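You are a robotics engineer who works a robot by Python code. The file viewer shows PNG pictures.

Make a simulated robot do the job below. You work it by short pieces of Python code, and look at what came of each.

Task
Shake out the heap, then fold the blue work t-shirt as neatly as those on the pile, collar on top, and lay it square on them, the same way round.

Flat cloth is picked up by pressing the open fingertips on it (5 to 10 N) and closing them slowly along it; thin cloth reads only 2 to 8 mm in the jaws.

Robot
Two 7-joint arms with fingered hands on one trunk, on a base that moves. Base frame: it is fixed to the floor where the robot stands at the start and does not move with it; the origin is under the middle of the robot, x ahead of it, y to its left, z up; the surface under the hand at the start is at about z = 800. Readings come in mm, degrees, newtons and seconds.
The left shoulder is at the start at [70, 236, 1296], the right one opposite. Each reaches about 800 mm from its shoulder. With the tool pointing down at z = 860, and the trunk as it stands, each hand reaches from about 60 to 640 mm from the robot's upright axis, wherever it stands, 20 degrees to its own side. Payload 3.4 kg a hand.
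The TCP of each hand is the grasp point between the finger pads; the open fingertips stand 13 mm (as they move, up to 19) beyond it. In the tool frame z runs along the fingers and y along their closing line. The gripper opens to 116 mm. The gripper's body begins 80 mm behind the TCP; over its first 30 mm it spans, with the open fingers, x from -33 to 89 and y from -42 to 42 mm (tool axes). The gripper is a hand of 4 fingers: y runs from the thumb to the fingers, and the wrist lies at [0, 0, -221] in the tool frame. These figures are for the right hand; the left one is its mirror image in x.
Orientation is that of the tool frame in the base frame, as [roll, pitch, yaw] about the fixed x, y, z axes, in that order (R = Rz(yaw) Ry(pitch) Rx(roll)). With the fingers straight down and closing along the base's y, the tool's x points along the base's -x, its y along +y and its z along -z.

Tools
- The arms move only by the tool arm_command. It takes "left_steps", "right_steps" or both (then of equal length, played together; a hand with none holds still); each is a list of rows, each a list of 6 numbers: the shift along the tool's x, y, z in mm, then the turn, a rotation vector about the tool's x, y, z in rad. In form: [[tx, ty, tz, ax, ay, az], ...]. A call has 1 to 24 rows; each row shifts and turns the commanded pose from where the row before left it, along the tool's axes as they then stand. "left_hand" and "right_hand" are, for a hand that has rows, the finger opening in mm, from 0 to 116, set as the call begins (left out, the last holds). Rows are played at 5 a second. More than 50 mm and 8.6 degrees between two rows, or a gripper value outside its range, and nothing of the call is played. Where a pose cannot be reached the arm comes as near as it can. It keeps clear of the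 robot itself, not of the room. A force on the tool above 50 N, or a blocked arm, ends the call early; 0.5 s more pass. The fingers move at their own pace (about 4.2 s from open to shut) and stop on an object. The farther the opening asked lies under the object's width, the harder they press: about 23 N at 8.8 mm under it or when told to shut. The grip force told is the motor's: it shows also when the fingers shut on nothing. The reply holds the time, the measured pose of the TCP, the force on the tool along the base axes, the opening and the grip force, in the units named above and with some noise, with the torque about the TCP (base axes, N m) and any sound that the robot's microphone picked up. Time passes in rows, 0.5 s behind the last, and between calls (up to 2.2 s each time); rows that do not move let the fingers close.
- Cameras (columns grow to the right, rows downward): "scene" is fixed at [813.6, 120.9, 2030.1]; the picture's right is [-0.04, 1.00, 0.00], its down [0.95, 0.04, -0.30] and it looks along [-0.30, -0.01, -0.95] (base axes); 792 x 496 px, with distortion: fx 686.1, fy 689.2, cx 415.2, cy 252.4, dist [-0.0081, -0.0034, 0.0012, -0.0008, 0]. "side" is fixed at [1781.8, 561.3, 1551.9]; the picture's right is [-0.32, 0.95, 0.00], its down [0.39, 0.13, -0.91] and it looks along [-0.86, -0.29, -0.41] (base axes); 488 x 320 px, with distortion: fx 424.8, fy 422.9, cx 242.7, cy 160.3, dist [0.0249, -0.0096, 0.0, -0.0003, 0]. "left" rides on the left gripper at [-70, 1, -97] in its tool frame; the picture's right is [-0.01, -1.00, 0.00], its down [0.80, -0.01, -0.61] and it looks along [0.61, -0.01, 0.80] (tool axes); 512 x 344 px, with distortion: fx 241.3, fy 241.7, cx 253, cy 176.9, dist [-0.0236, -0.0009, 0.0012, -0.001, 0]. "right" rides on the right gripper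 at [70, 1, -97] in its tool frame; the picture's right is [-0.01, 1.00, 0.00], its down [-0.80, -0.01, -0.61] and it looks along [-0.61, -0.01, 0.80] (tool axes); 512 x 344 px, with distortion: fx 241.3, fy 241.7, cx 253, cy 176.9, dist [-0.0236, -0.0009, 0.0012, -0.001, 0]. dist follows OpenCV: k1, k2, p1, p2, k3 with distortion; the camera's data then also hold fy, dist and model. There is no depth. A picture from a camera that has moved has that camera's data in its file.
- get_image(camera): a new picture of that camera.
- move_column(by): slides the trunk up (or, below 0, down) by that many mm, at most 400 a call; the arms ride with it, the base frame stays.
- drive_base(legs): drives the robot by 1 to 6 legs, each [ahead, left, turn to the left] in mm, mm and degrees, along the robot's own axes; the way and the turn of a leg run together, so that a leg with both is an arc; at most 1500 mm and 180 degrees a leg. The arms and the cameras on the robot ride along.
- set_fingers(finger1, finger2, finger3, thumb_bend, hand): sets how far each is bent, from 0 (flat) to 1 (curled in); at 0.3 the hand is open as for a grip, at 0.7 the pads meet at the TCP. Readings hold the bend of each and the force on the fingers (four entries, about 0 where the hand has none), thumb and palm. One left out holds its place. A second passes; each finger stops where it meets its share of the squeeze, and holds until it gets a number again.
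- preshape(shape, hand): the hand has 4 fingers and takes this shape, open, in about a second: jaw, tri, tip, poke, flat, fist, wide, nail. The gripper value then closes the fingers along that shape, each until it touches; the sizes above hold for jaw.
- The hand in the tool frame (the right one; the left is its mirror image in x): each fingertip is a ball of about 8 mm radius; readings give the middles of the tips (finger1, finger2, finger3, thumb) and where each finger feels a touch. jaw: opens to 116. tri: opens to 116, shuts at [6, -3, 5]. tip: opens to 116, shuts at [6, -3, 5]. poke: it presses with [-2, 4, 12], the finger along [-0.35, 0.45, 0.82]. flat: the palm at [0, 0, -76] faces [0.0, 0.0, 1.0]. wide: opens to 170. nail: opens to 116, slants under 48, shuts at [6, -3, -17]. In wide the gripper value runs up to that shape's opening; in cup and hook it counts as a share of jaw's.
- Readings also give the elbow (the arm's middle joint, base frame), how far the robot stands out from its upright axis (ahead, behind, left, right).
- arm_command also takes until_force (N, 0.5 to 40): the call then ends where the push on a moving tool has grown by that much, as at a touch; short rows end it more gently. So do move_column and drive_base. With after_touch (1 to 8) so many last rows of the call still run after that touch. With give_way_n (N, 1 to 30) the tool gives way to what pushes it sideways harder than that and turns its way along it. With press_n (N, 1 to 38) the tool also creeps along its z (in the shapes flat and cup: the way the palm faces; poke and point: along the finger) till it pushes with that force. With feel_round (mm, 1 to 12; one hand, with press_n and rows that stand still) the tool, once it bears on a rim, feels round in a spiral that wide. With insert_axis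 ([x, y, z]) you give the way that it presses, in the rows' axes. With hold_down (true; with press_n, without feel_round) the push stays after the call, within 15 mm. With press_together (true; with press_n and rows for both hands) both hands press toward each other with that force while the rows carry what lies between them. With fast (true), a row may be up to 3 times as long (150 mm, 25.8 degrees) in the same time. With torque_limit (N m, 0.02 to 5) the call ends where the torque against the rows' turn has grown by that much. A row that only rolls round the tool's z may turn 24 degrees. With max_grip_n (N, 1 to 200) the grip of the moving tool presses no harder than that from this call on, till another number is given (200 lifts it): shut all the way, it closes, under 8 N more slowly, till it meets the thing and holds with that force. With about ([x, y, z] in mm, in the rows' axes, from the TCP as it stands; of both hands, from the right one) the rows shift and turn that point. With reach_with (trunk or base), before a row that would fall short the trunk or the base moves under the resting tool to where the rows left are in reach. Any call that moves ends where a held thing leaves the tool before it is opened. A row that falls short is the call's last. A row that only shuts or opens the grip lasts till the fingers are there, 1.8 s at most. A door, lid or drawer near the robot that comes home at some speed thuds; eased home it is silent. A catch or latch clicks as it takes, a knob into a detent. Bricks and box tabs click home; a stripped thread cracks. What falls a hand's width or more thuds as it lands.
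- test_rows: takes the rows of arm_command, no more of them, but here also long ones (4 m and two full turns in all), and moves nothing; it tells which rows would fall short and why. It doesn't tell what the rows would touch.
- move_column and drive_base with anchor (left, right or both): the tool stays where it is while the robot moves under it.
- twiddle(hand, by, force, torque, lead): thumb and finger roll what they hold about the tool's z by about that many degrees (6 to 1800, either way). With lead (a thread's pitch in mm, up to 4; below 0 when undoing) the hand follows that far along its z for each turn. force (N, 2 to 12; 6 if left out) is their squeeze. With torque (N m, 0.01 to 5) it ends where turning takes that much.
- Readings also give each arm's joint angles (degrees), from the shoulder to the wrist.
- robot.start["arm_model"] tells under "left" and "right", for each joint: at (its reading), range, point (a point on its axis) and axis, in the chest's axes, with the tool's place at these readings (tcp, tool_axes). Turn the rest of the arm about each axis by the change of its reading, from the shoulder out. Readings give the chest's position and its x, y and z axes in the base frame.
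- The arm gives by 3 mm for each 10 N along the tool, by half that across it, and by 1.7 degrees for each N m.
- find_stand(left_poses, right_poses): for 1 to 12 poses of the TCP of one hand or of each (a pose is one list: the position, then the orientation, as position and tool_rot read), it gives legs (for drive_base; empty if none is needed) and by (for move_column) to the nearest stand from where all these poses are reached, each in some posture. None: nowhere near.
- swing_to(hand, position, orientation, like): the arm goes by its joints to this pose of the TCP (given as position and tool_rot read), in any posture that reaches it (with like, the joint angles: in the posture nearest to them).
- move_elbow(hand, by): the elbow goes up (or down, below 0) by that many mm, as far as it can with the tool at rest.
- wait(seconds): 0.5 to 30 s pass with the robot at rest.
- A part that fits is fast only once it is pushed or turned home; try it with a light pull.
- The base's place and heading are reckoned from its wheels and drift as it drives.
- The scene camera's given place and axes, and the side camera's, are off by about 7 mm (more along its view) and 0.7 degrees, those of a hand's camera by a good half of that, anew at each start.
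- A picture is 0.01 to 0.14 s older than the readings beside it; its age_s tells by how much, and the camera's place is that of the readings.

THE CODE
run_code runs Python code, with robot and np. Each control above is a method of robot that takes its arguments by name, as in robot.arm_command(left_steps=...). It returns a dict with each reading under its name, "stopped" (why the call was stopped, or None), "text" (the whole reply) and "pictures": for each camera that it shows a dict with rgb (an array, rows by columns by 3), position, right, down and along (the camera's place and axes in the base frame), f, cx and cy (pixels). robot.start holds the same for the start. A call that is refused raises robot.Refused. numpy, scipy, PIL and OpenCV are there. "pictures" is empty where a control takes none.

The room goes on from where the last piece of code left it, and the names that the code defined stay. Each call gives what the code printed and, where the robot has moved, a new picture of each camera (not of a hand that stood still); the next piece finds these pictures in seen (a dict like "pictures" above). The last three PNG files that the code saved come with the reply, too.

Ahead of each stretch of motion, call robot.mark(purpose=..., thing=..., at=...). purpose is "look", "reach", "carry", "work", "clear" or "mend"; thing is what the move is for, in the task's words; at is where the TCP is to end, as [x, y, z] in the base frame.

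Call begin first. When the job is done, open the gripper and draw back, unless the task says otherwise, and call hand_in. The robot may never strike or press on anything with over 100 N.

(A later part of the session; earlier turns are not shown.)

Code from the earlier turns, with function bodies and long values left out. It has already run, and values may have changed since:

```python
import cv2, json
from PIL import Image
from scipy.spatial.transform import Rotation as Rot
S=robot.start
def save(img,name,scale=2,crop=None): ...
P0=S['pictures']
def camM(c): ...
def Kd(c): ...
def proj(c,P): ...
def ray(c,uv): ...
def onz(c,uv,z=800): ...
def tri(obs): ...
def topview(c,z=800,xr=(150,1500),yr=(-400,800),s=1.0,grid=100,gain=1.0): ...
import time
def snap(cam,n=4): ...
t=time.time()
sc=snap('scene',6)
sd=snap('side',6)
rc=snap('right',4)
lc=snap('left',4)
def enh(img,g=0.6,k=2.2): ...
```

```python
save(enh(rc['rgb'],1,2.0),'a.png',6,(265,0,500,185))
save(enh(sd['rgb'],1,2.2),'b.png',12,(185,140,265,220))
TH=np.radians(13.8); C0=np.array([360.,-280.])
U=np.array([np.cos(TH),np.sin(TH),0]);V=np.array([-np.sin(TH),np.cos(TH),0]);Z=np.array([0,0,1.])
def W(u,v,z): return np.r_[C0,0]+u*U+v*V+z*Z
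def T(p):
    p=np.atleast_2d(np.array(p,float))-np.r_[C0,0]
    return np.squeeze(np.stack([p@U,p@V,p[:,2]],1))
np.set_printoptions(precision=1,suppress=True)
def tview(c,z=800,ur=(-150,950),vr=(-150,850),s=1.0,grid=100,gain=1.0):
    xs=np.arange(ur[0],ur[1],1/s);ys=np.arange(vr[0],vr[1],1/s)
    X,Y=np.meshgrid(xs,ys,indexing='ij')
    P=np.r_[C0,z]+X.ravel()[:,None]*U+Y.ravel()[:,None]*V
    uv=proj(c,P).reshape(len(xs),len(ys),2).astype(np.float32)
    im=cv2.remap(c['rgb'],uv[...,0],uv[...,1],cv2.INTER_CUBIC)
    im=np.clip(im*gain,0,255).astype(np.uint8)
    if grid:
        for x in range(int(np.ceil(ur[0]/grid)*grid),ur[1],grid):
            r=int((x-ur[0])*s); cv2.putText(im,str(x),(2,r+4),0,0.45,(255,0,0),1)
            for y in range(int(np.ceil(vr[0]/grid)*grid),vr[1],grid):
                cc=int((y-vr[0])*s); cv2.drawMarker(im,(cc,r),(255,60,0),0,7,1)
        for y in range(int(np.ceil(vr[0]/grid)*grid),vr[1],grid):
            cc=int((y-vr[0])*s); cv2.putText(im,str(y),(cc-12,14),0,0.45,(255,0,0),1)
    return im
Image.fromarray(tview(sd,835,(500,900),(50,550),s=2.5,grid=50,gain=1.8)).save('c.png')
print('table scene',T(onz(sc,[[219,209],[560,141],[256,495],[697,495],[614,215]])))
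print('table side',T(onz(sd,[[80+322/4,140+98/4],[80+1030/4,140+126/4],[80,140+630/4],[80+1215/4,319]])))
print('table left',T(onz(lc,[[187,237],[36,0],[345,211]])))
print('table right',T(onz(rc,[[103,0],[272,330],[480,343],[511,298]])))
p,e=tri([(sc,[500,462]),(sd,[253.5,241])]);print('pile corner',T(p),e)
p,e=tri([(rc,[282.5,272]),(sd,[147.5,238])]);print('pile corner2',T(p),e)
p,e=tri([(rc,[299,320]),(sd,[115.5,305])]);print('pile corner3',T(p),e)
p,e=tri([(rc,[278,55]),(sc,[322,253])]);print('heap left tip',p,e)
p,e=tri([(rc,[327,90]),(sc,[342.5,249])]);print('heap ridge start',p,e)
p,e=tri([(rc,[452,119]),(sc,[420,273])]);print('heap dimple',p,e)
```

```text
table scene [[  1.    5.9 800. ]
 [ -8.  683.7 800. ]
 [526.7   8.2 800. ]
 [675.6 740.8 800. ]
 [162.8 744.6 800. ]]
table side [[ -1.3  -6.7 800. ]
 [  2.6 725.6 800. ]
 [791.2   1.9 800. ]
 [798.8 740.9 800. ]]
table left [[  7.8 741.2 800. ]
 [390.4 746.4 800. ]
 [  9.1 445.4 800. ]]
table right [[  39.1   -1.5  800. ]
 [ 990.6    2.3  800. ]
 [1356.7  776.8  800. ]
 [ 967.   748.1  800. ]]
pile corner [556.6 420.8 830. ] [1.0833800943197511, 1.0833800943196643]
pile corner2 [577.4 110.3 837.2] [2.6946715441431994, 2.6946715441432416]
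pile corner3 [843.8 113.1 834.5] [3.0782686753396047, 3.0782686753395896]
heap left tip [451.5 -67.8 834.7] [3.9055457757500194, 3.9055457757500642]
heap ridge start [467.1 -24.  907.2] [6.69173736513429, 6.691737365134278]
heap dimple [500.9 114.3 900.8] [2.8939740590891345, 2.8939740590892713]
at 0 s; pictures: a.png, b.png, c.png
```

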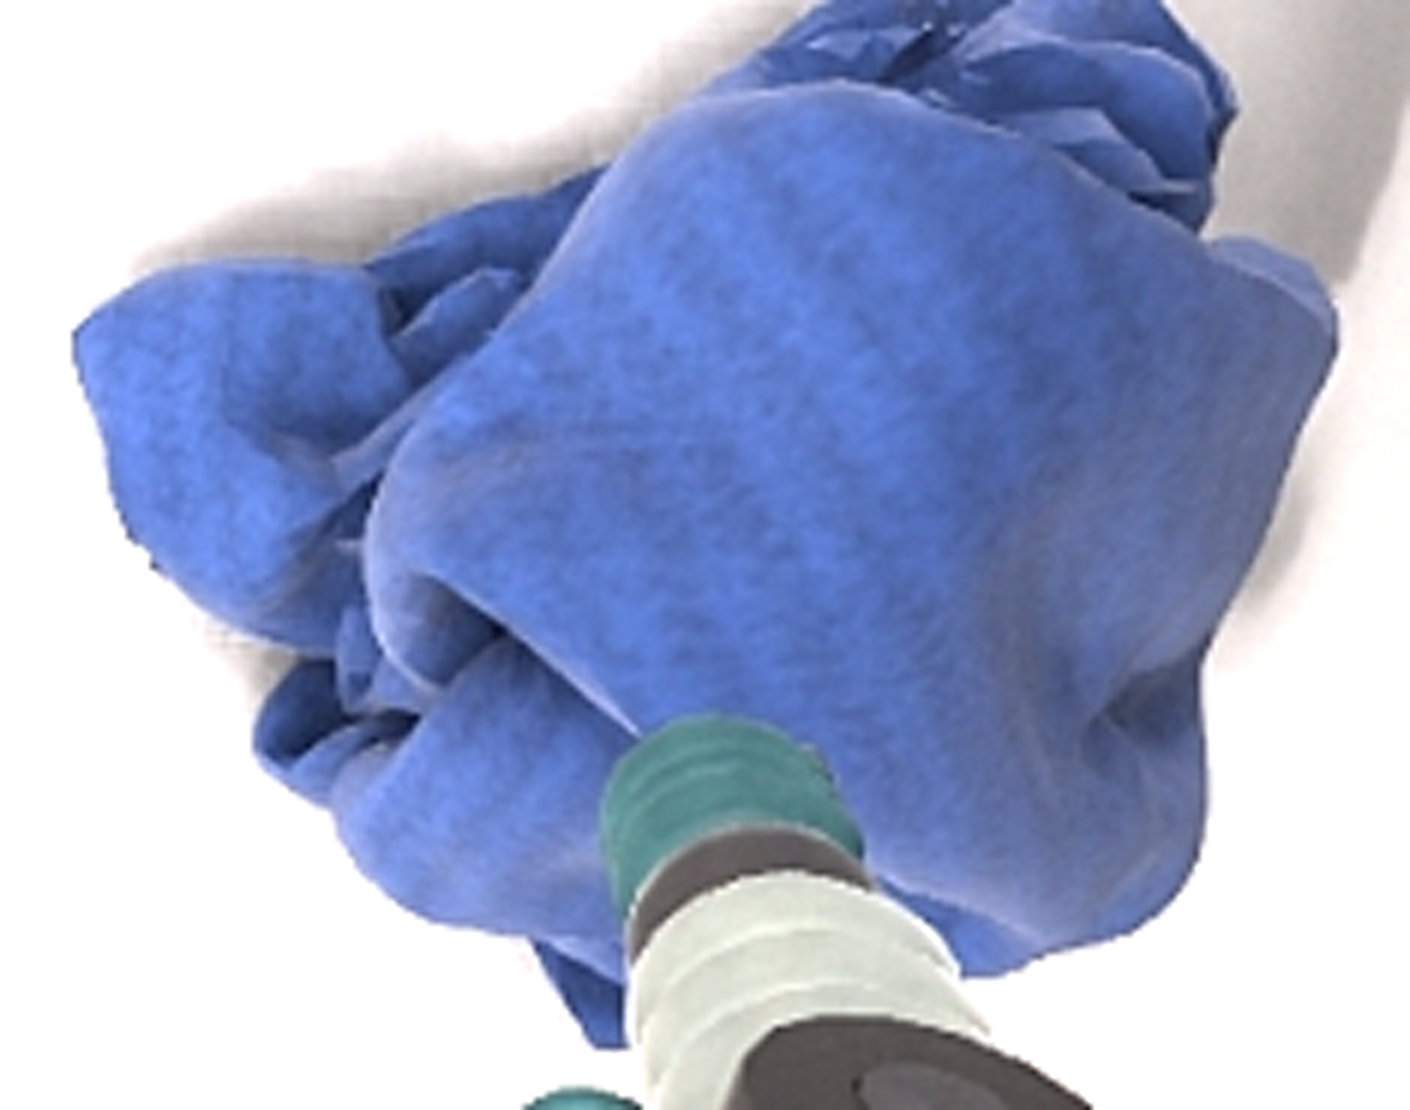

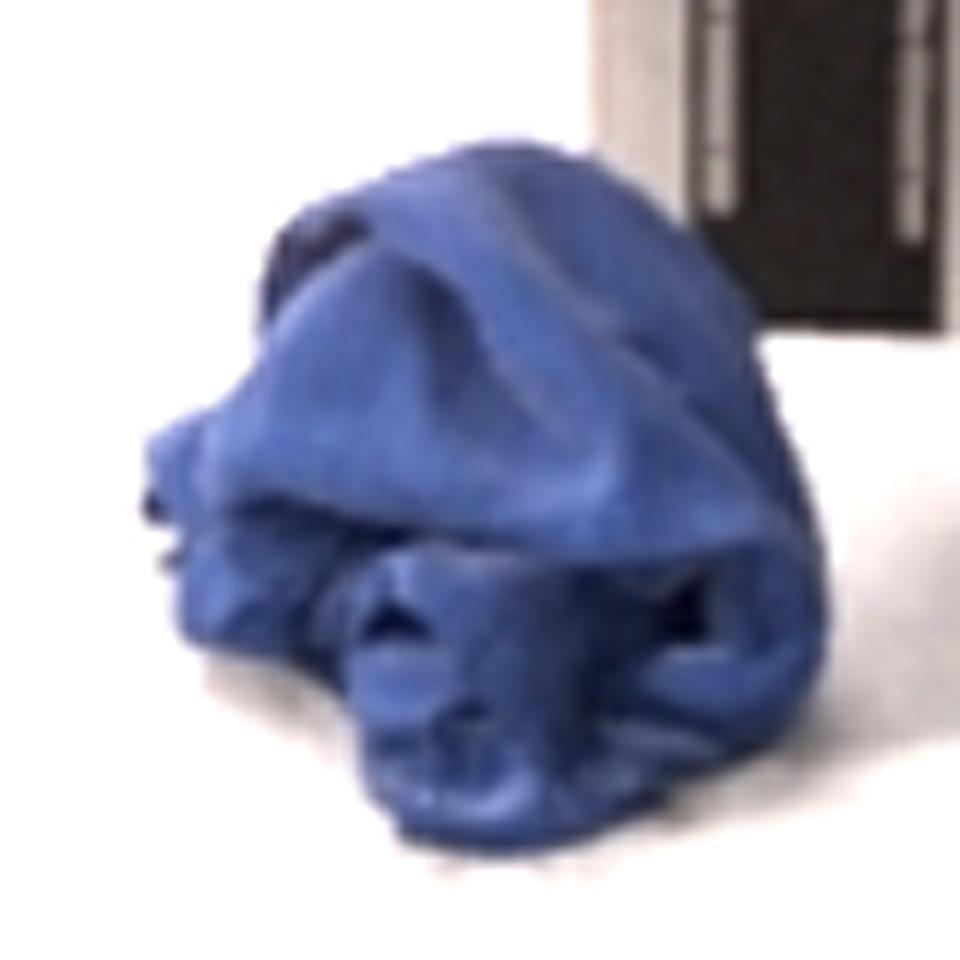

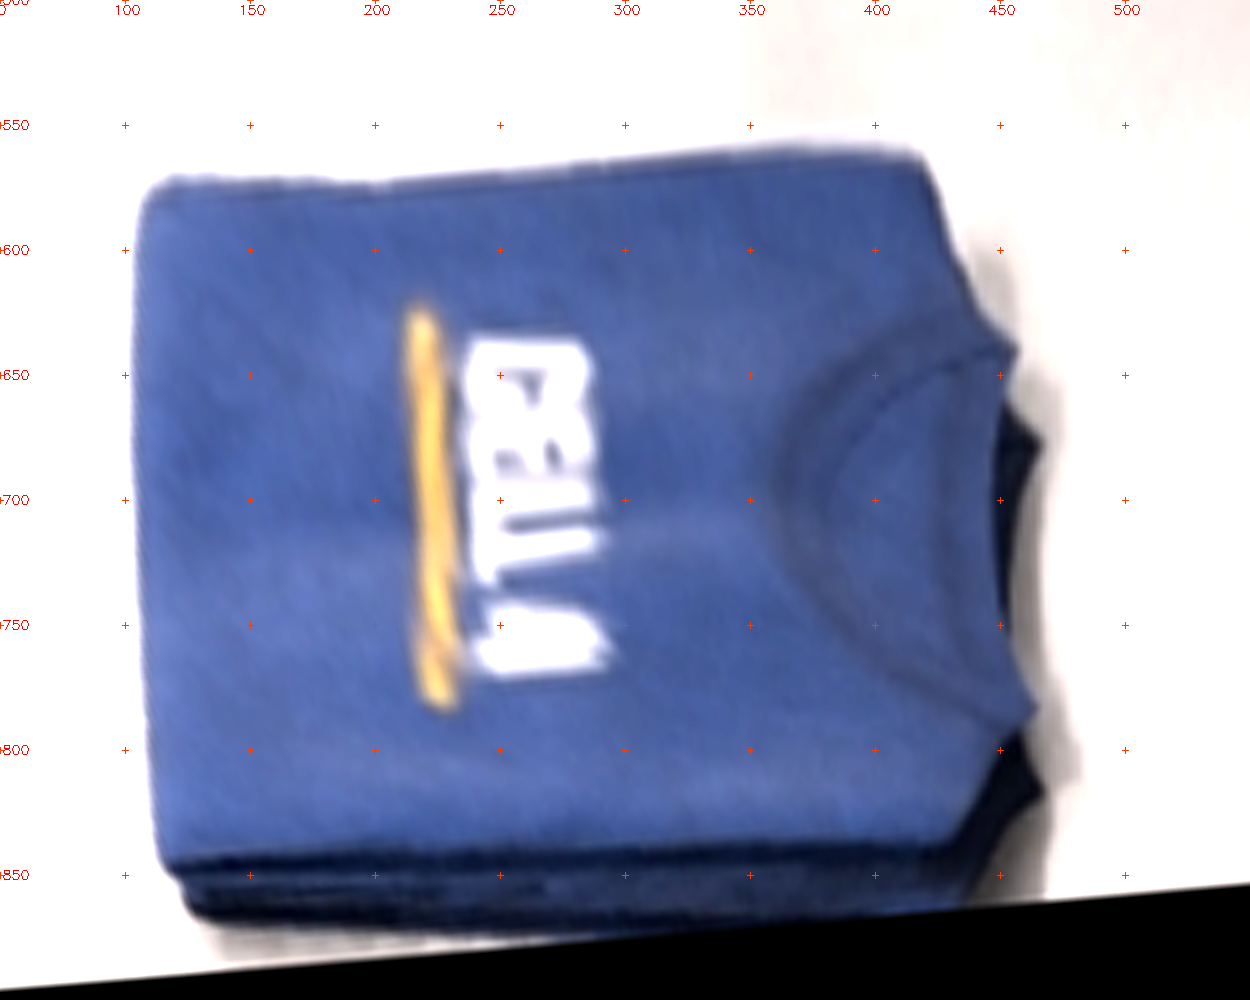

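```python
from scipy.spatial.transform import Slerp
from scipy.interpolate import PchipInterpolator
st=dict(S)
def upd(r):
    global st
    for k,v in r.items():
        if k!='pictures' or v: st[k]=v
    return r
def pose(h): return np.array(st[h+'_position'],float), Rot.from_euler('xyz',st[h+'_tool_rot'],degrees=True)
def RZY(z,y):
    z=np.array(z,float);z/=np.linalg.norm(z);y=np.array(y,float);y=y-z*(y@z);y/=np.linalg.norm(y)
    return Rot.from_matrix(np.c_[np.cross(y,z),y,z])
def Rdown(yaw): # yaw of the closing line's normal, 0 = as at the start
    return Rot.from_euler('z',yaw,degrees=True)*Rot.from_euler('xyz',[180,0,180],degrees=True)
def eul(R): return R.as_euler('xyz',degrees=True)
def dense(start,wps,smooth=True,m=400):
    ps=[start[0]];Rs=[start[1]]
    for w in wps:
        ps.append(ps[-1] if w[0] is None else np.array(w[0],float)); Rs.append(Rs[-1] if w[1] is None else w[1])
    ps=np.array(ps)
    d=[max(np.linalg.norm(ps[i+1]-ps[i])/46,np.degrees((Rs[i].inv()*Rs[i+1]).magnitude())/7.8,1e-3) for i in range(len(ps)-1)]
    return ps,Rs,np.array(d)
def plan(wl=None,wr=None,step=46,ang=7.8,smooth=True,starts=None,ease=True):
    hs={h:w for h,w in (('left',wl),('right',wr)) if w}
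    D={h:dense(starts[h] if starts else pose(h),w) for h,w in hs.items()}
    same=len(set(len(v[2]) for v in D.values()))==1
    if same: d=np.max([v[2] for v in D.values()],0)
    tt=np.linspace(0,1,2001);F={}
    for h,(ps,Rs,dd) in D.items():
        k=np.r_[0,np.cumsum(d if same else dd)];k/=k[-1]
        fp=PchipInterpolator(k,ps) if smooth and len(ps)>2 else (lambda t,k=k,ps=ps: np.stack([np.interp(t,k,ps[:,i]) for i in range(3)],-1))
        F[h]=(fp,Slerp(k,Rot.concatenate(Rs)))
    c=np.zeros(2000)
    for h,(fp,fr) in F.items():
        p=fp(tt);R=fr(tt)
        c=np.maximum(c,np.maximum(np.linalg.norm(np.diff(p,axis=0),axis=1)/step,np.degrees((R[:-1].inv()*R[1:]).magnitude())/ang))
    s=np.r_[0,np.cumsum(c+1e-9)]
    if ease and s[-1]>2:
        n=int(np.ceil(s[-1]+1));w=np.ones(n);w[0]=w[-1]=0.5
    else:
        n=max(1,int(np.ceil(s[-1])));w=np.ones(n)
    ts=np.clip(np.interp(np.r_[0,np.cumsum(w)]/w.sum()*s[-1],s,tt),0,1)
    return {h:(fp(ts),fr(ts)) for h,(fp,fr) in F.items()}
def torows(p,R):
    return [[float(x) for x in np.r_[R[i].inv().apply(p[i+1]-p[i]),(R[i].inv()*R[i+1]).as_rotvec()]] for i in range(len(p)-1)]
def show(r=None):
    r=r or st
    print('t',r['time_s'],'stopped',r['stopped'],'base',r.get('robot x, y, heading'),'chest z',r.get('chest position',[0,0,0])[2])
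    for h in('left','right'):
        print(' ',h,'T',T(r[h+'_position']),'rot',r[h+'_tool_rot'],'F',r[h+'_contact_force'],'w',r[h+'_grip_width'],'gf',r[h+'_finger_force'],'elbT',T(r[h+'_elbow']),'q',np.round(r[h+'_joint angles']))
    ex=[l for l in r['text'].split('\n') if not any(l.startswith(k) for k in('time_s','left_','right_','trunk travel','robot x','stands out','chest '))]
    if ex: print('  >>',ex)
def test(wl=None,wr=None,**kw):
    P=plan(wl,wr,step=kw.get('step',46),ang=kw.get('ang',7.8),smooth=kw.get('smooth',True))
    n=len(list(P.values())[0][0])-1
    idx=np.unique(np.round(np.linspace(0,n,min(n,24)+1)).astype(int))
    r=robot.test_rows(**{h+'_steps':torows(p[idx],R[idx]) for h,(p,R) in P.items()})
    print('rows',n,r['text'])
def go(wl=None,wr=None,lh=None,rh=None,step=46,ang=7.8,smooth=True,hold=0,ease=True,quiet=False,**kw):
    P=plan(wl,wr,step,ang,smooth,ease=ease)
    rows={h:torows(p,R)+[[0.]*6]*hold for h,(p,R) in P.items()}
    n=len(list(rows.values())[0]);k=int(np.ceil(n/24));b=np.round(np.linspace(0,n,k+1)).astype(int)
    for i in range(k):
        a={h+'_steps':v[b[i]:b[i+1]] for h,v in rows.items()}
        if i==0:
            if lh is not None:a['left_hand']=lh
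            if rh is not None:a['right_hand']=rh
        r=upd(robot.arm_command(**a,**kw))
        if r['stopped']:break
    if not quiet or r['stopped']: show(r)
    return r
def grip(lh=None,rh=None,n=10,**kw):
    a={}
    if lh is not None:a.update(left_steps=[[0.]*6]*n,left_hand=lh)
    if rh is not None:a.update(right_steps=[[0.]*6]*n,right_hand=rh)
    r=upd(robot.arm_command(**a,**kw));show(r);return r
def mark(p,thing,at): robot.mark(purpose=p,thing=thing,at=[float(x) for x in at])
def P6(p,R): return [float(x) for x in np.r_[p,eul(R)]]
for nm,pl,pr in [('pile far',[P6(W(590,440,850),Rdown(104))],[P6(W(820,440,850),Rdown(104))]),
                 ('far area',[P6(W(500,600,815),Rdown(14))],[P6(W(500,150,815),Rdown(14))]),
                 ('wall',[P6(W(150,700,815),Rdown(104))],[P6(W(450,700,815),Rdown(104))])]:
    r=robot.find_stand(left_poses=pl,right_poses=pr);print(nm,{k:v for k,v in r.items() if k!='pictures'})
print(onz(sc,[[348,137],[425,138]],300),onz(sc,[[309,175],[461,140],[385,92]],300))
print(tri([(sd,[234,116]),(sc,[324,0])]))
```

```text
pile far {'stopped': None, 'text': 'legs: [[825.0, -150.0, 0.0], [0.0, 0.0, 90.0]]\nby: -100.0', 'legs': [[825.0, -150.0, 0.0], [0.0, 0.0, 90.0]], 'by': -100.0}
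far area {'stopped': None, 'text': 'legs: [[825.0, -225.0, 0.0], [0.0, 0.0, 60.0]]\nby: -200.0', 'legs': [[825.0, -225.0, 0.0], [0.0, 0.0, 60.0]], 'by': -200.0}
wall {'stopped': None, 'text': 'legs: None\nby: None', 'legs': None, 'by': None}
[[ -52.3 -102.4  300. ]
 [ -58.1  112.2  300. ]] [[  66.4 -200.9  300. ]
 [ -56.1  212.6  300. ]
 [-197.7   -7.   300. ]]
(array([-32.7, -94.7, 912.1]), [4.936115272783967, 4.936115272783959])
at 0 s; pictures: scene, side
```

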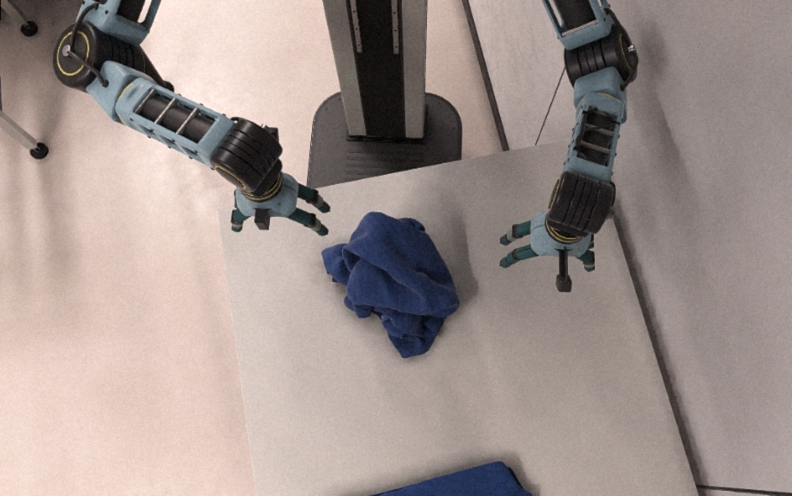

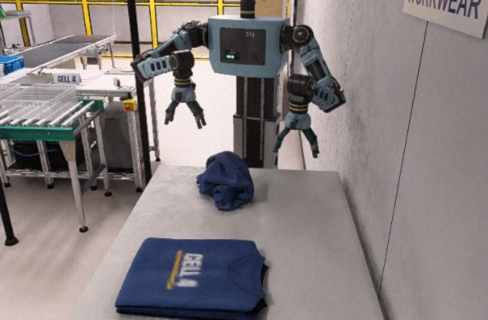

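```python
def stand(pl,pr,nm=''):
    a={}
    if pl:a['left_poses']=pl
    if pr:a['right_poses']=pr
    r=robot.find_stand(**a)
    if r['legs'] is None: print(nm,None);return
    x,y,h=st['robot x, y, heading']
    for l in r['legs']:
        c,s=np.cos(np.radians(h)),np.sin(np.radians(h));x+=c*l[0]-s*l[1];y+=s*l[0]+c*l[1];h+=l[2]
    print(nm,r['legs'],r['by'],'-> T',T([x,y,0])[:2],'heading rel u',round(h-13.8))
for u in (400,500,600,700,800,900):
    stand([P6(W(u,500,815),Rdown(14))],[P6(W(u,200,815),Rdown(14))],'u%d'%u)
for v in (400,500,600,700):
    stand([P6(W(100,v,815),Rdown(104))],[P6(W(500,v,815),Rdown(104))],'v%d'%v)
```

```text
u400 [[825.0, -150.0, 0.0], [0.0, 0.0, 90.0]] 0.0 -> T [487.1  17.6] heading rel u 76
u500 [[825.0, -225.0, 0.0], [0.0, 0.0, 60.0]] -100.0 -> T [469.3 -55.3] heading rel u 46
u600 [[825.0, -225.0, 0.0], [0.0, 0.0, 60.0]] -100.0 -> T [469.3 -55.3] heading rel u 46
u700 [[900.0, -225.0, 0.0], [0.0, 0.0, 60.0]] -200.0 -> T [542.2 -73.1] heading rel u 46
u800 [[1125.0, -150.0, 0.0], [0.0, 0.0, 60.0]] -100.0 -> T [778.6 -53.5] heading rel u 46
u900 [[1125.0, -150.0, 0.0], [0.0, 0.0, 60.0]] -100.0 -> T [778.6 -53.5] heading rel u 46
v400 [[750.0, -225.0, 0.0], [0.0, 0.0, 90.0]] -200.0 -> T [396.5 -37.5] heading rel u 76
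v500 [[825.0, -150.0, 0.0], [0.0, 0.0, 90.0]] -200.0 -> T [487.1  17.6] heading rel u 76
v600 None
v700 None
at 0 s; pictures: scene, side
```

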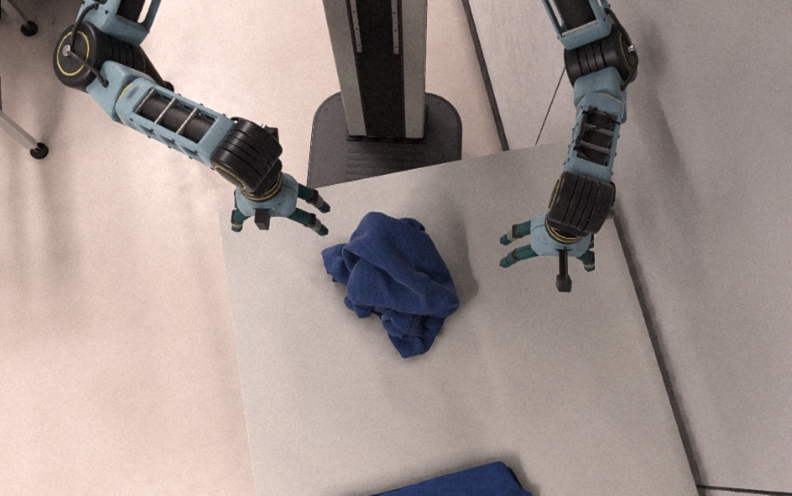

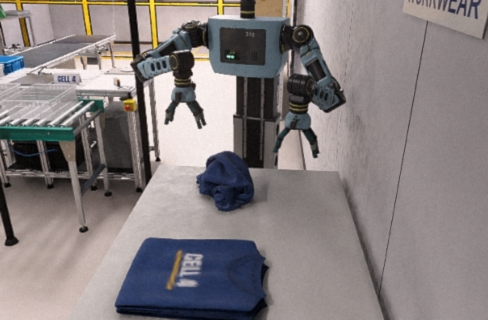

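```python
for x in (390,420,450,480):
    v=ray(sd,[227,152])[0];t=(x-sd['position'][0])/v[0];print(sd['position']+t*v)
mark('reach','the heap (blue work t-shirt)',[488,-132,1042])
r=upd(robot.drive_base(legs=[[-16,-181,18]]));show(r)
print(T([*r['robot x, y, heading'][:2],0]), r['stands out'])
```

```text
[390.   24.4 912.4]
[420.   36.  926.2]
[450.   47.5 940. ]
[480.   59.1 953.8]
t 2.0 stopped None base [13.8, -181.1, 17.8] chest z 1295.7
  left T [ 155.5  528.5 1000.7] rot [-179.9, -0.2, -162.2] F [-0.4, 0.1, -0.2] w 115.9 gf 0.0 elbT [-128.   573.1 1113. ] q [  31.   34.  -15.   94.   42. -115.  107.]
  right T [ 160.  109. 1042.] rot [-180.0, -0.2, -162.2] F [0.0, 0.2, -0.3] w 115.9 gf 0.0 elbT [   9.3 -146.5 1191. ] q [  62.   29.  -62.   99. -112.  106.  151.]
[-312.6  178.6    0. ] [590.0, 260.0, 450.0, 420.0]
at 2 s; pictures: scene, right, left, side
```

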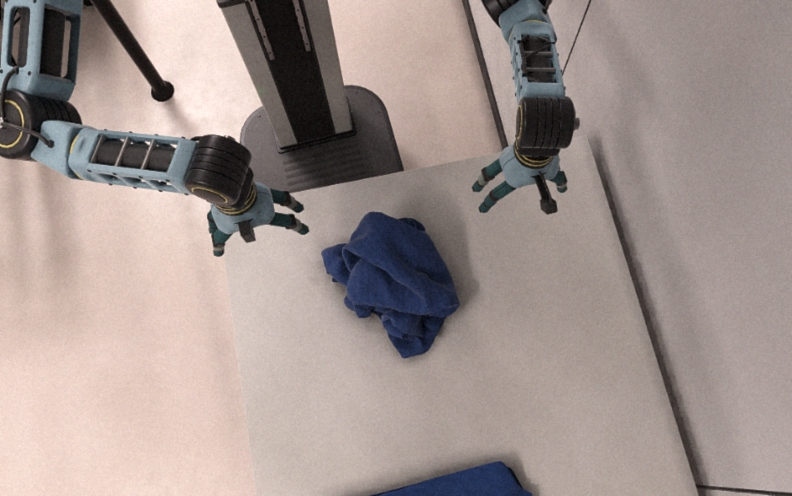

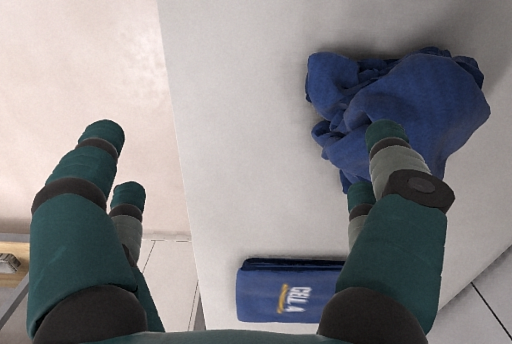

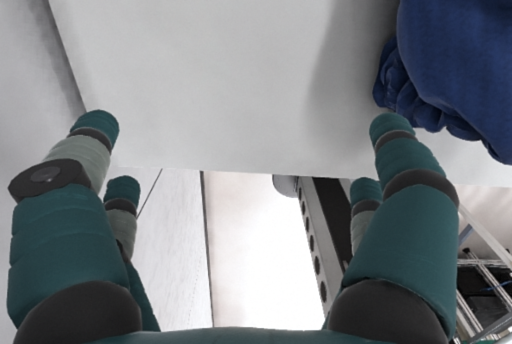

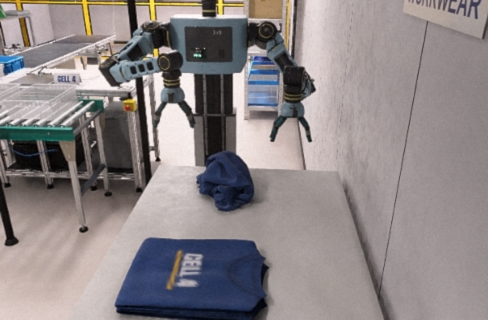

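```python
sc=snap('scene',2);sd=snap('side',2)
print('post foot',T(onz(sc,[162,92],10)))
print('post',T(tri([(sc,[100,0]),(sd,[141.5,115])])[0]),tri([(sc,[100,0]),(sd,[141.5,115])])[1])
print('other post',T(onz(sd,[12,241],10)))
G=np.array([458,25,885.])
Rg=Rdown(60)
Rup=RZY([np.cos(np.radians(60)),np.sin(np.radians(60)),-0.15],Rg.apply([0,1,0]))
test(wr=[(G+[0,0,95],Rg),(G,Rg),(G+[0,0,150],Rg),(W(150,260,1480),Rup)])
```

```text
post foot [-794.2 -309.9   10. ]
post [-465.4 -195.2  859.2] [29.175099907434436, 29.175099907434074]
other post [ -482.9 -1129.     10. ]
rows 23 every row is in reach
right fingertips at the last pose, as now bent (base frame): [[386.0, 43.0, 1461.0], [389.0, 48.0, 1498.0], [503.0, -18.0, 1499.0], [500.0, -23.0, 1461.0]]
at 2 s; pictures: scene, side
```

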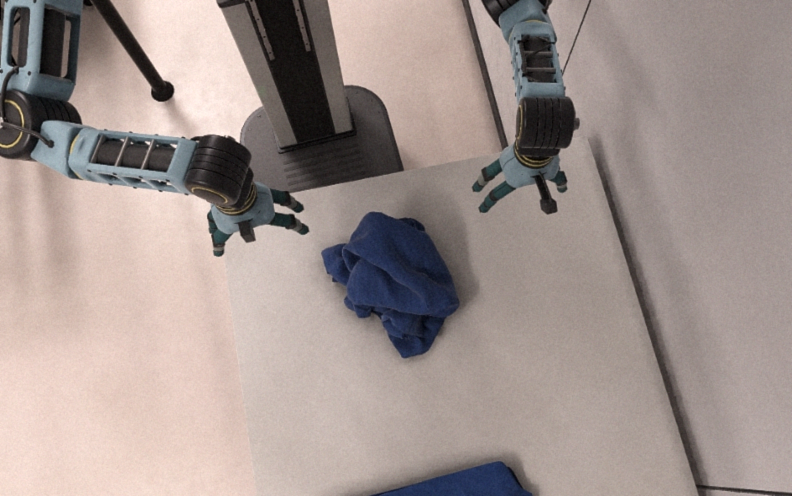

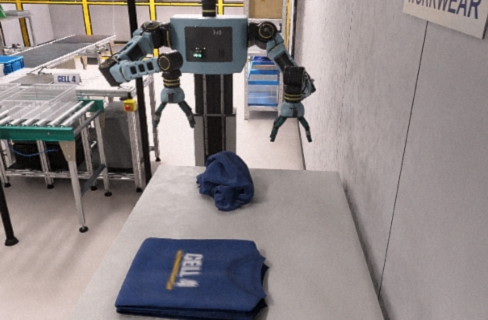

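```python
mark('reach','the heap (blue work t-shirt)',G)
t=time.time()
r=go(wr=[(G+[0,-10,105],Rg),(G,Rg)],rh=80)
print(time.time()-t)
r=grip(rh=0,n=12)
print(time.time()-t, r['right_finger forces'])
```

```text
t 5.3 stopped None base [13.8, -181.1, 17.8] chest z 1295.7
  left T [ 155.5  529.9 1000.1] rot [-179.8, -0.2, -162.2] F [-0.5, -0.4, 0.0] w 115.9 gf 0.0 elbT [-128.   573.1 1113. ] q [  31.   34.  -15.   94.   42. -116.  107.]
  right T [167.3 273.2 885.8] rot [-179.9, 0.0, -119.9] F [0.1, 0.2, 0.6] w 79.2 gf 0.1 elbT [   5.5   18.2 1168. ] q [  61.   -6.  -81.   53. -120.   81.  106.]
  >> ["right joints allow a turn about the tool's z of: [70.0, -280.0]"]
28.672574996948242
t 11.3 stopped None base [13.8, -181.1, 17.8] chest z 1295.7
  left T [ 155.6  529.9 1000.1] rot [-179.8, -0.2, -162.2] F [0.2, -0.1, 0.2] w 115.9 gf 0.1 elbT [-128.   573.1 1113. ] q [  31.   34.  -15.   94.   42. -116.  107.]
  right T [167.4 273.1 885.8] rot [-179.9, -0.1, -119.9] F [0.5, 0.5, -0.3] w 0.0 gf 23.2 elbT [   5.5   18.2 1168. ] q [  61.   -6.  -81.   53. -120.   81.  106.]
  >> ["right joints allow a turn about the tool's z of: [70.0, -280.0]"]
163.9925582408905 [0.0, 0.0, 0.0, 0.0, 0.1, 0.1]
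at 11 s; pictures: scene, right, side
```

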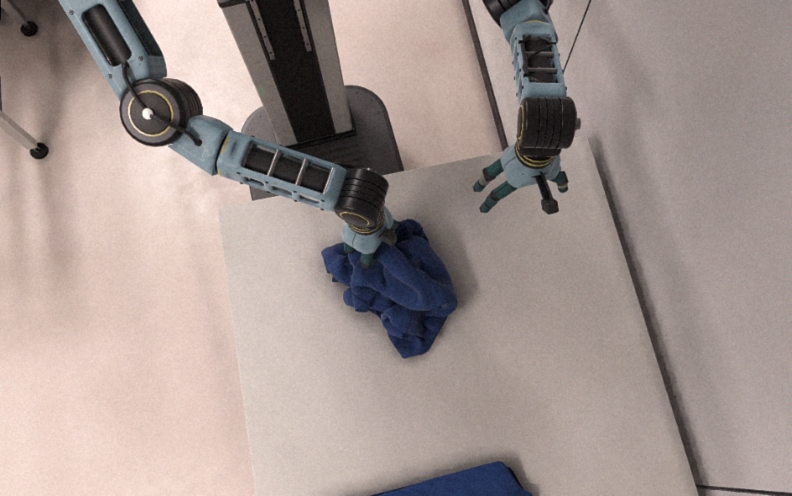

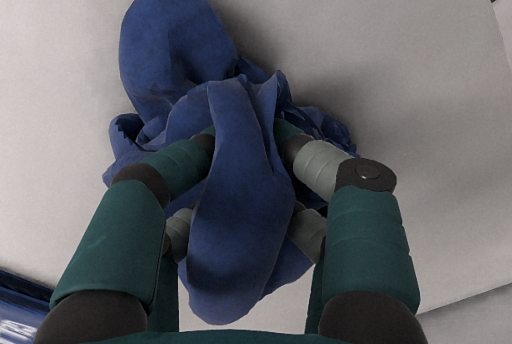

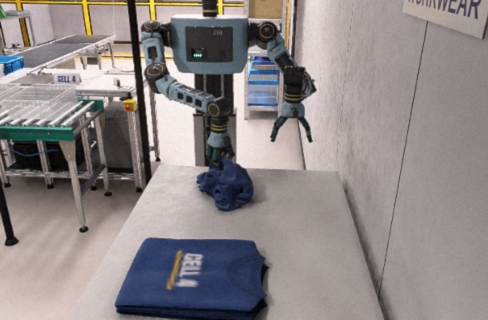

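```python
H=W(150,260,1480)
mark('work','shake out the heap',H)
t=time.time()
r=go(wr=[(G+[0,0,150],Rg),(H,Rup)])
print(time.time()-t, r['right_finger forces'])
def views(g=1.8,sc_crop=(200,60,620,420),sd_crop=(120,0,360,260),hand=None):
    global sc,sd
    sc=snap('scene',3);sd=snap('side',4)
    save(enh(sd['rgb'],1,g),'a.png',4,sd_crop)
    save(enh(sc['rgb'],1,g),'b.png',3,sc_crop)
    if hand:
        globals()[hand[0]+'c']=snap(hand,2); save(enh(globals()[hand[0]+'c']['rgb'],1,g),'c.png',2.5)
views()
```

```text
t 14.9 stopped None base [13.8, -181.1, 17.8] chest z 1295.0
  left T [ 155.6  529.7 1000.1] rot [-179.8, -0.3, -162.2] F [-0.5, 0.1, -0.4] w 115.9 gf 0.1 elbT [-127.   572.8 1112. ] q [  32.   34.  -15.   94.   42. -116.  107.]
  right T [ 149.1  258.4 1479.7] rot [-179.6, 81.0, -119.5] F [-0.1, -1.2, 0.7] w 0.0 gf 23.5 elbT [  42.9 -106.3 1295. ] q [  85.   19.  -40.  118. -132.   78.  131.]
  >> ["right joints allow a turn about the tool's z of: [70.0, -360.0]"]
95.93179035186768 [0.0, 0.0, 0.1, 0.1, 0.0, 0.1]
at 17 s; pictures: scene, right, side, a.png, b.png
```

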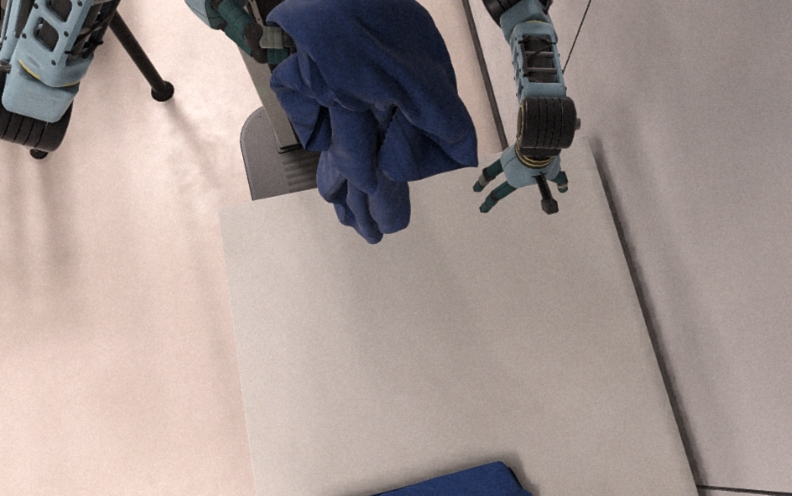

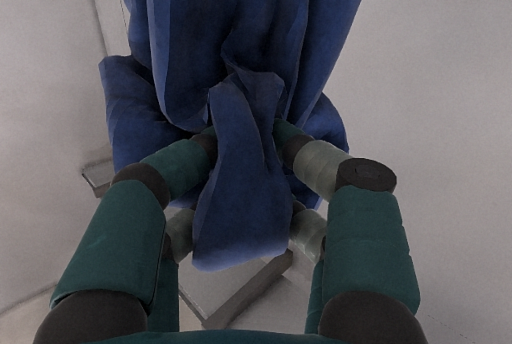

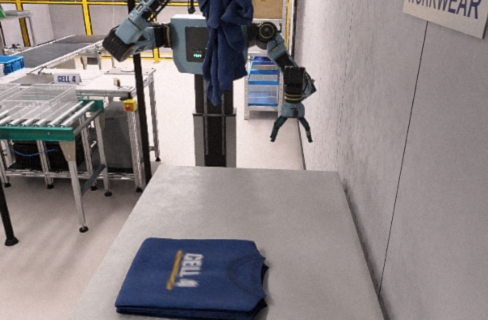

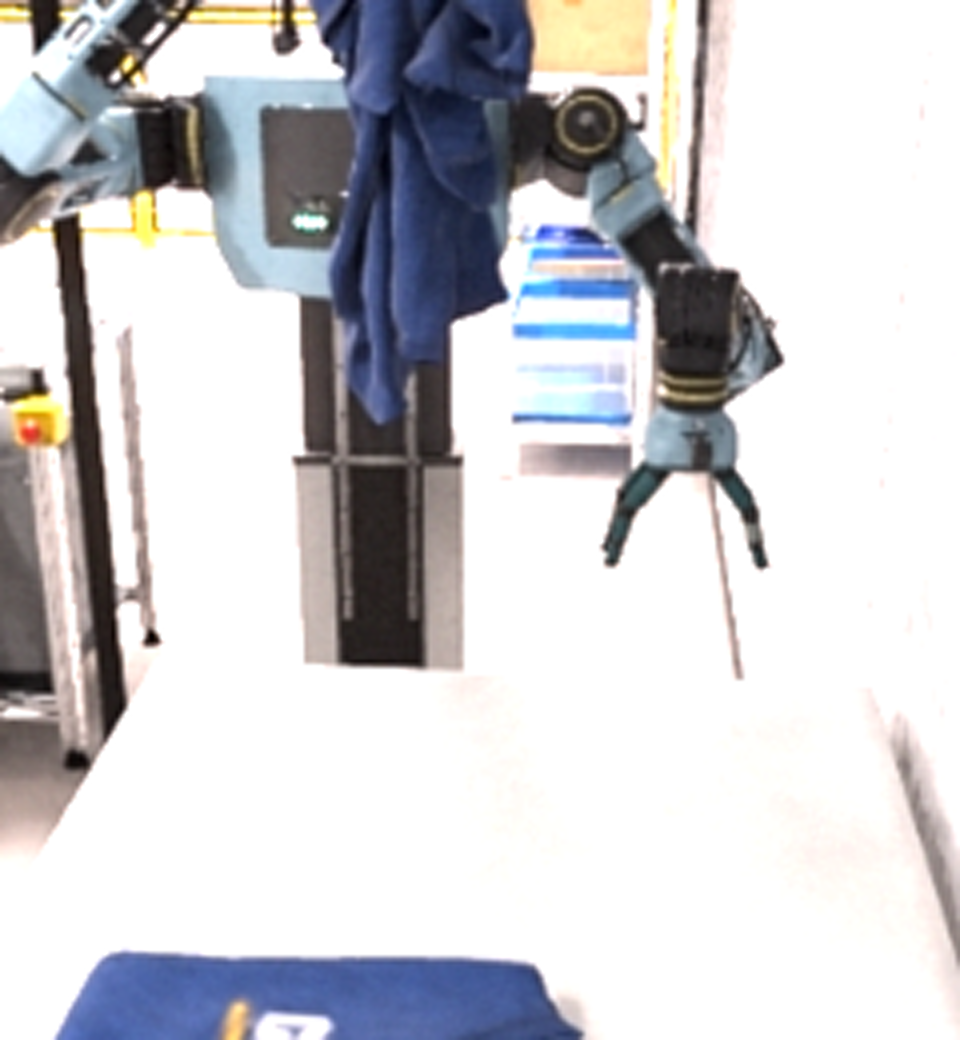

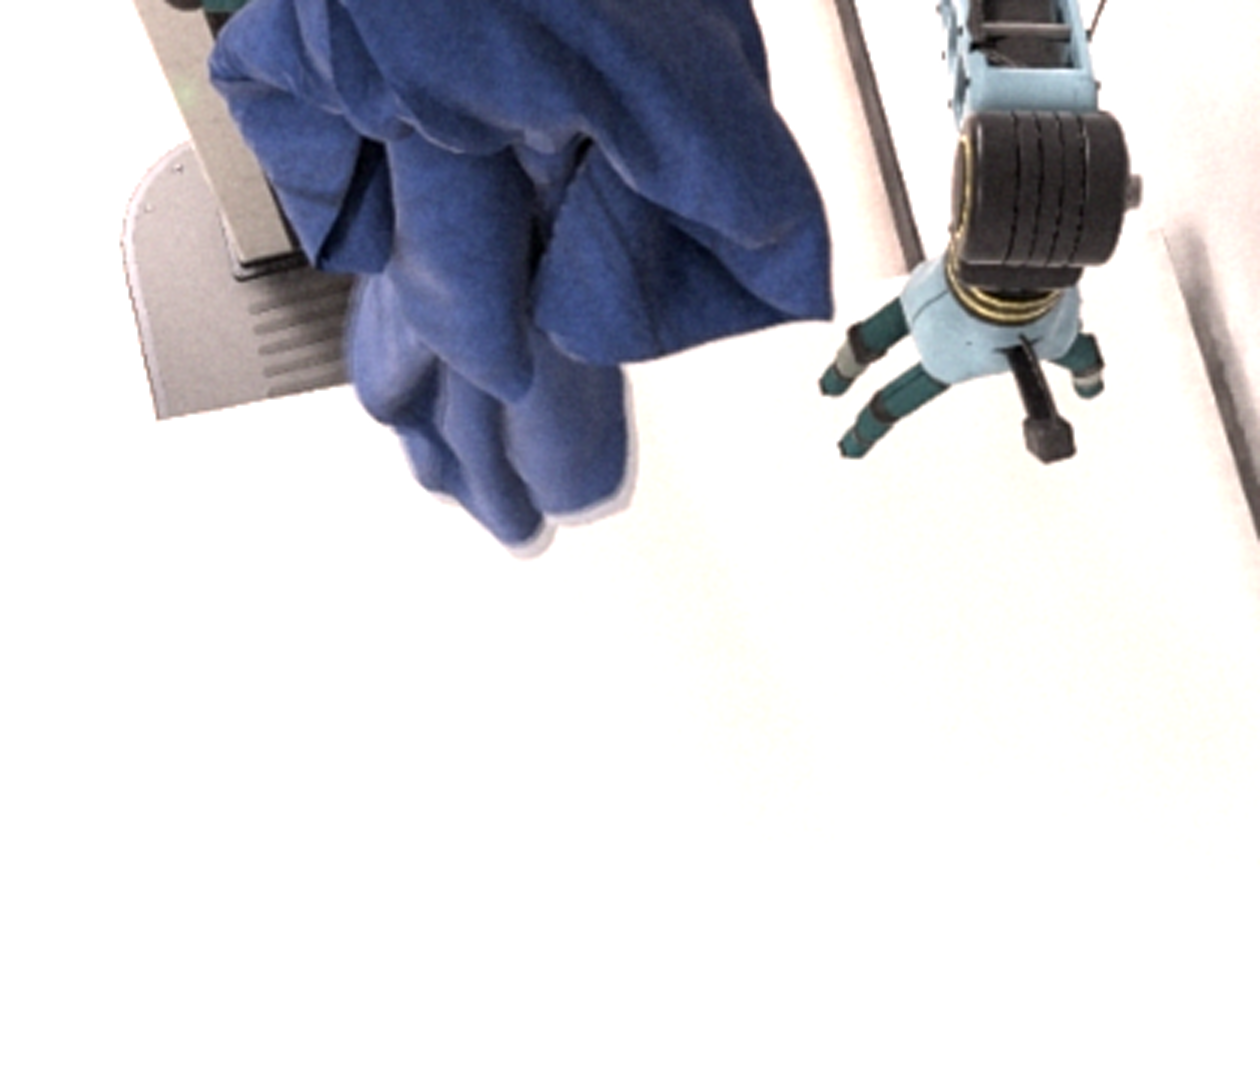

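```python
def shake(offs,hands=('right',),**kw):
    a={}
    for h in hands:
        p,R=pose(h);o=np.array([[0,0,0]]+[list(x) for x in offs],float)
        a[h+'_steps']=[[float(x) for x in np.r_[R.inv().apply(d),0,0,0]] for d in np.diff(o,axis=0)]
    r=upd(robot.arm_command(**a,fast=True,**kw));show(r);return r
H2=W(200,260,1370)
mark('work','shake out the heap',H2)
d=H2-pose('right')[0]
t=time.time()
offs=[[0,0,-130],[0,0,-130],[0,0,10],[0,0,10],[0,0,-130],[0,0,-130],[0,0,10],[0,0,10],d*[.5,.5,0]+[0,0,-130],d*[.5,.5,0]+[0,0,-130],d*[.7,.7,0]+[0,0,0],d*[.7,.7,0]+[0,0,0],d,d]
r=shake(offs)
print(time.time()-t)
```

```text
t 20.8 stopped None base [13.8, -181.1, 17.8] chest z 1295.7
  left T [ 155.3  530.1 1000.1] rot [-179.8, -0.2, -162.2] F [-0.4, -0.7, -0.1] w 115.9 gf 0.0 elbT [-128.   573.1 1113. ] q [  31.   34.  -15.   94.   42. -115.  107.]
  right T [ 200.1  261.4 1370. ] rot [-179.1, 81.7, -119.2] F [-0.1, -1.3, 1.1] w 0.0 gf 22.8 elbT [  21.9 -137.2 1215. ] q [  67.   26.  -46.  122. -144.   63.  129.]
  >> ["right joints allow a turn about the tool's z of: [80.0, -360.0]"]
76.0684015750885
at 21 s; pictures: scene, right, side
```

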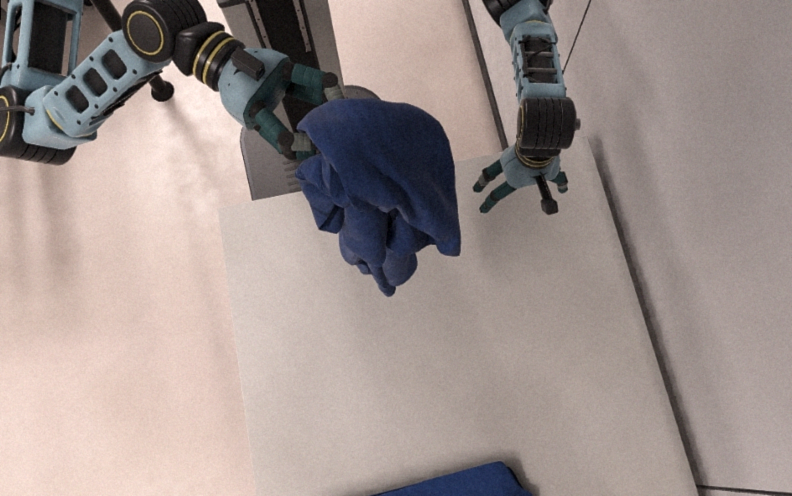

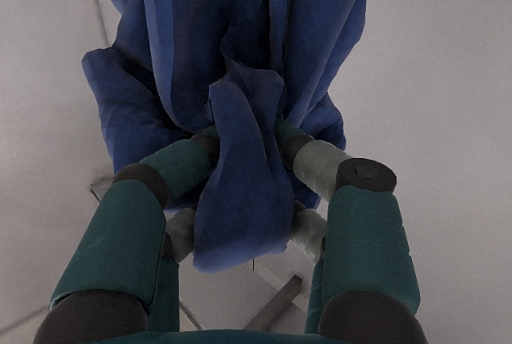

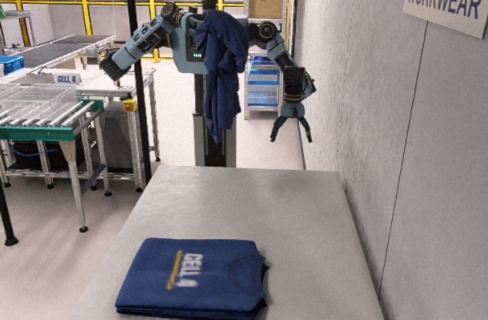

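```python
views(g=2.0,sc_crop=(240,40,560,340),sd_crop=(150,0,310,200),hand='left')
save(enh(sd['rgb'],1,2.2),'a.png',6,(150,0,310,180))
```

```text
at 24 s; pictures: b.png, c.png, a.png
```

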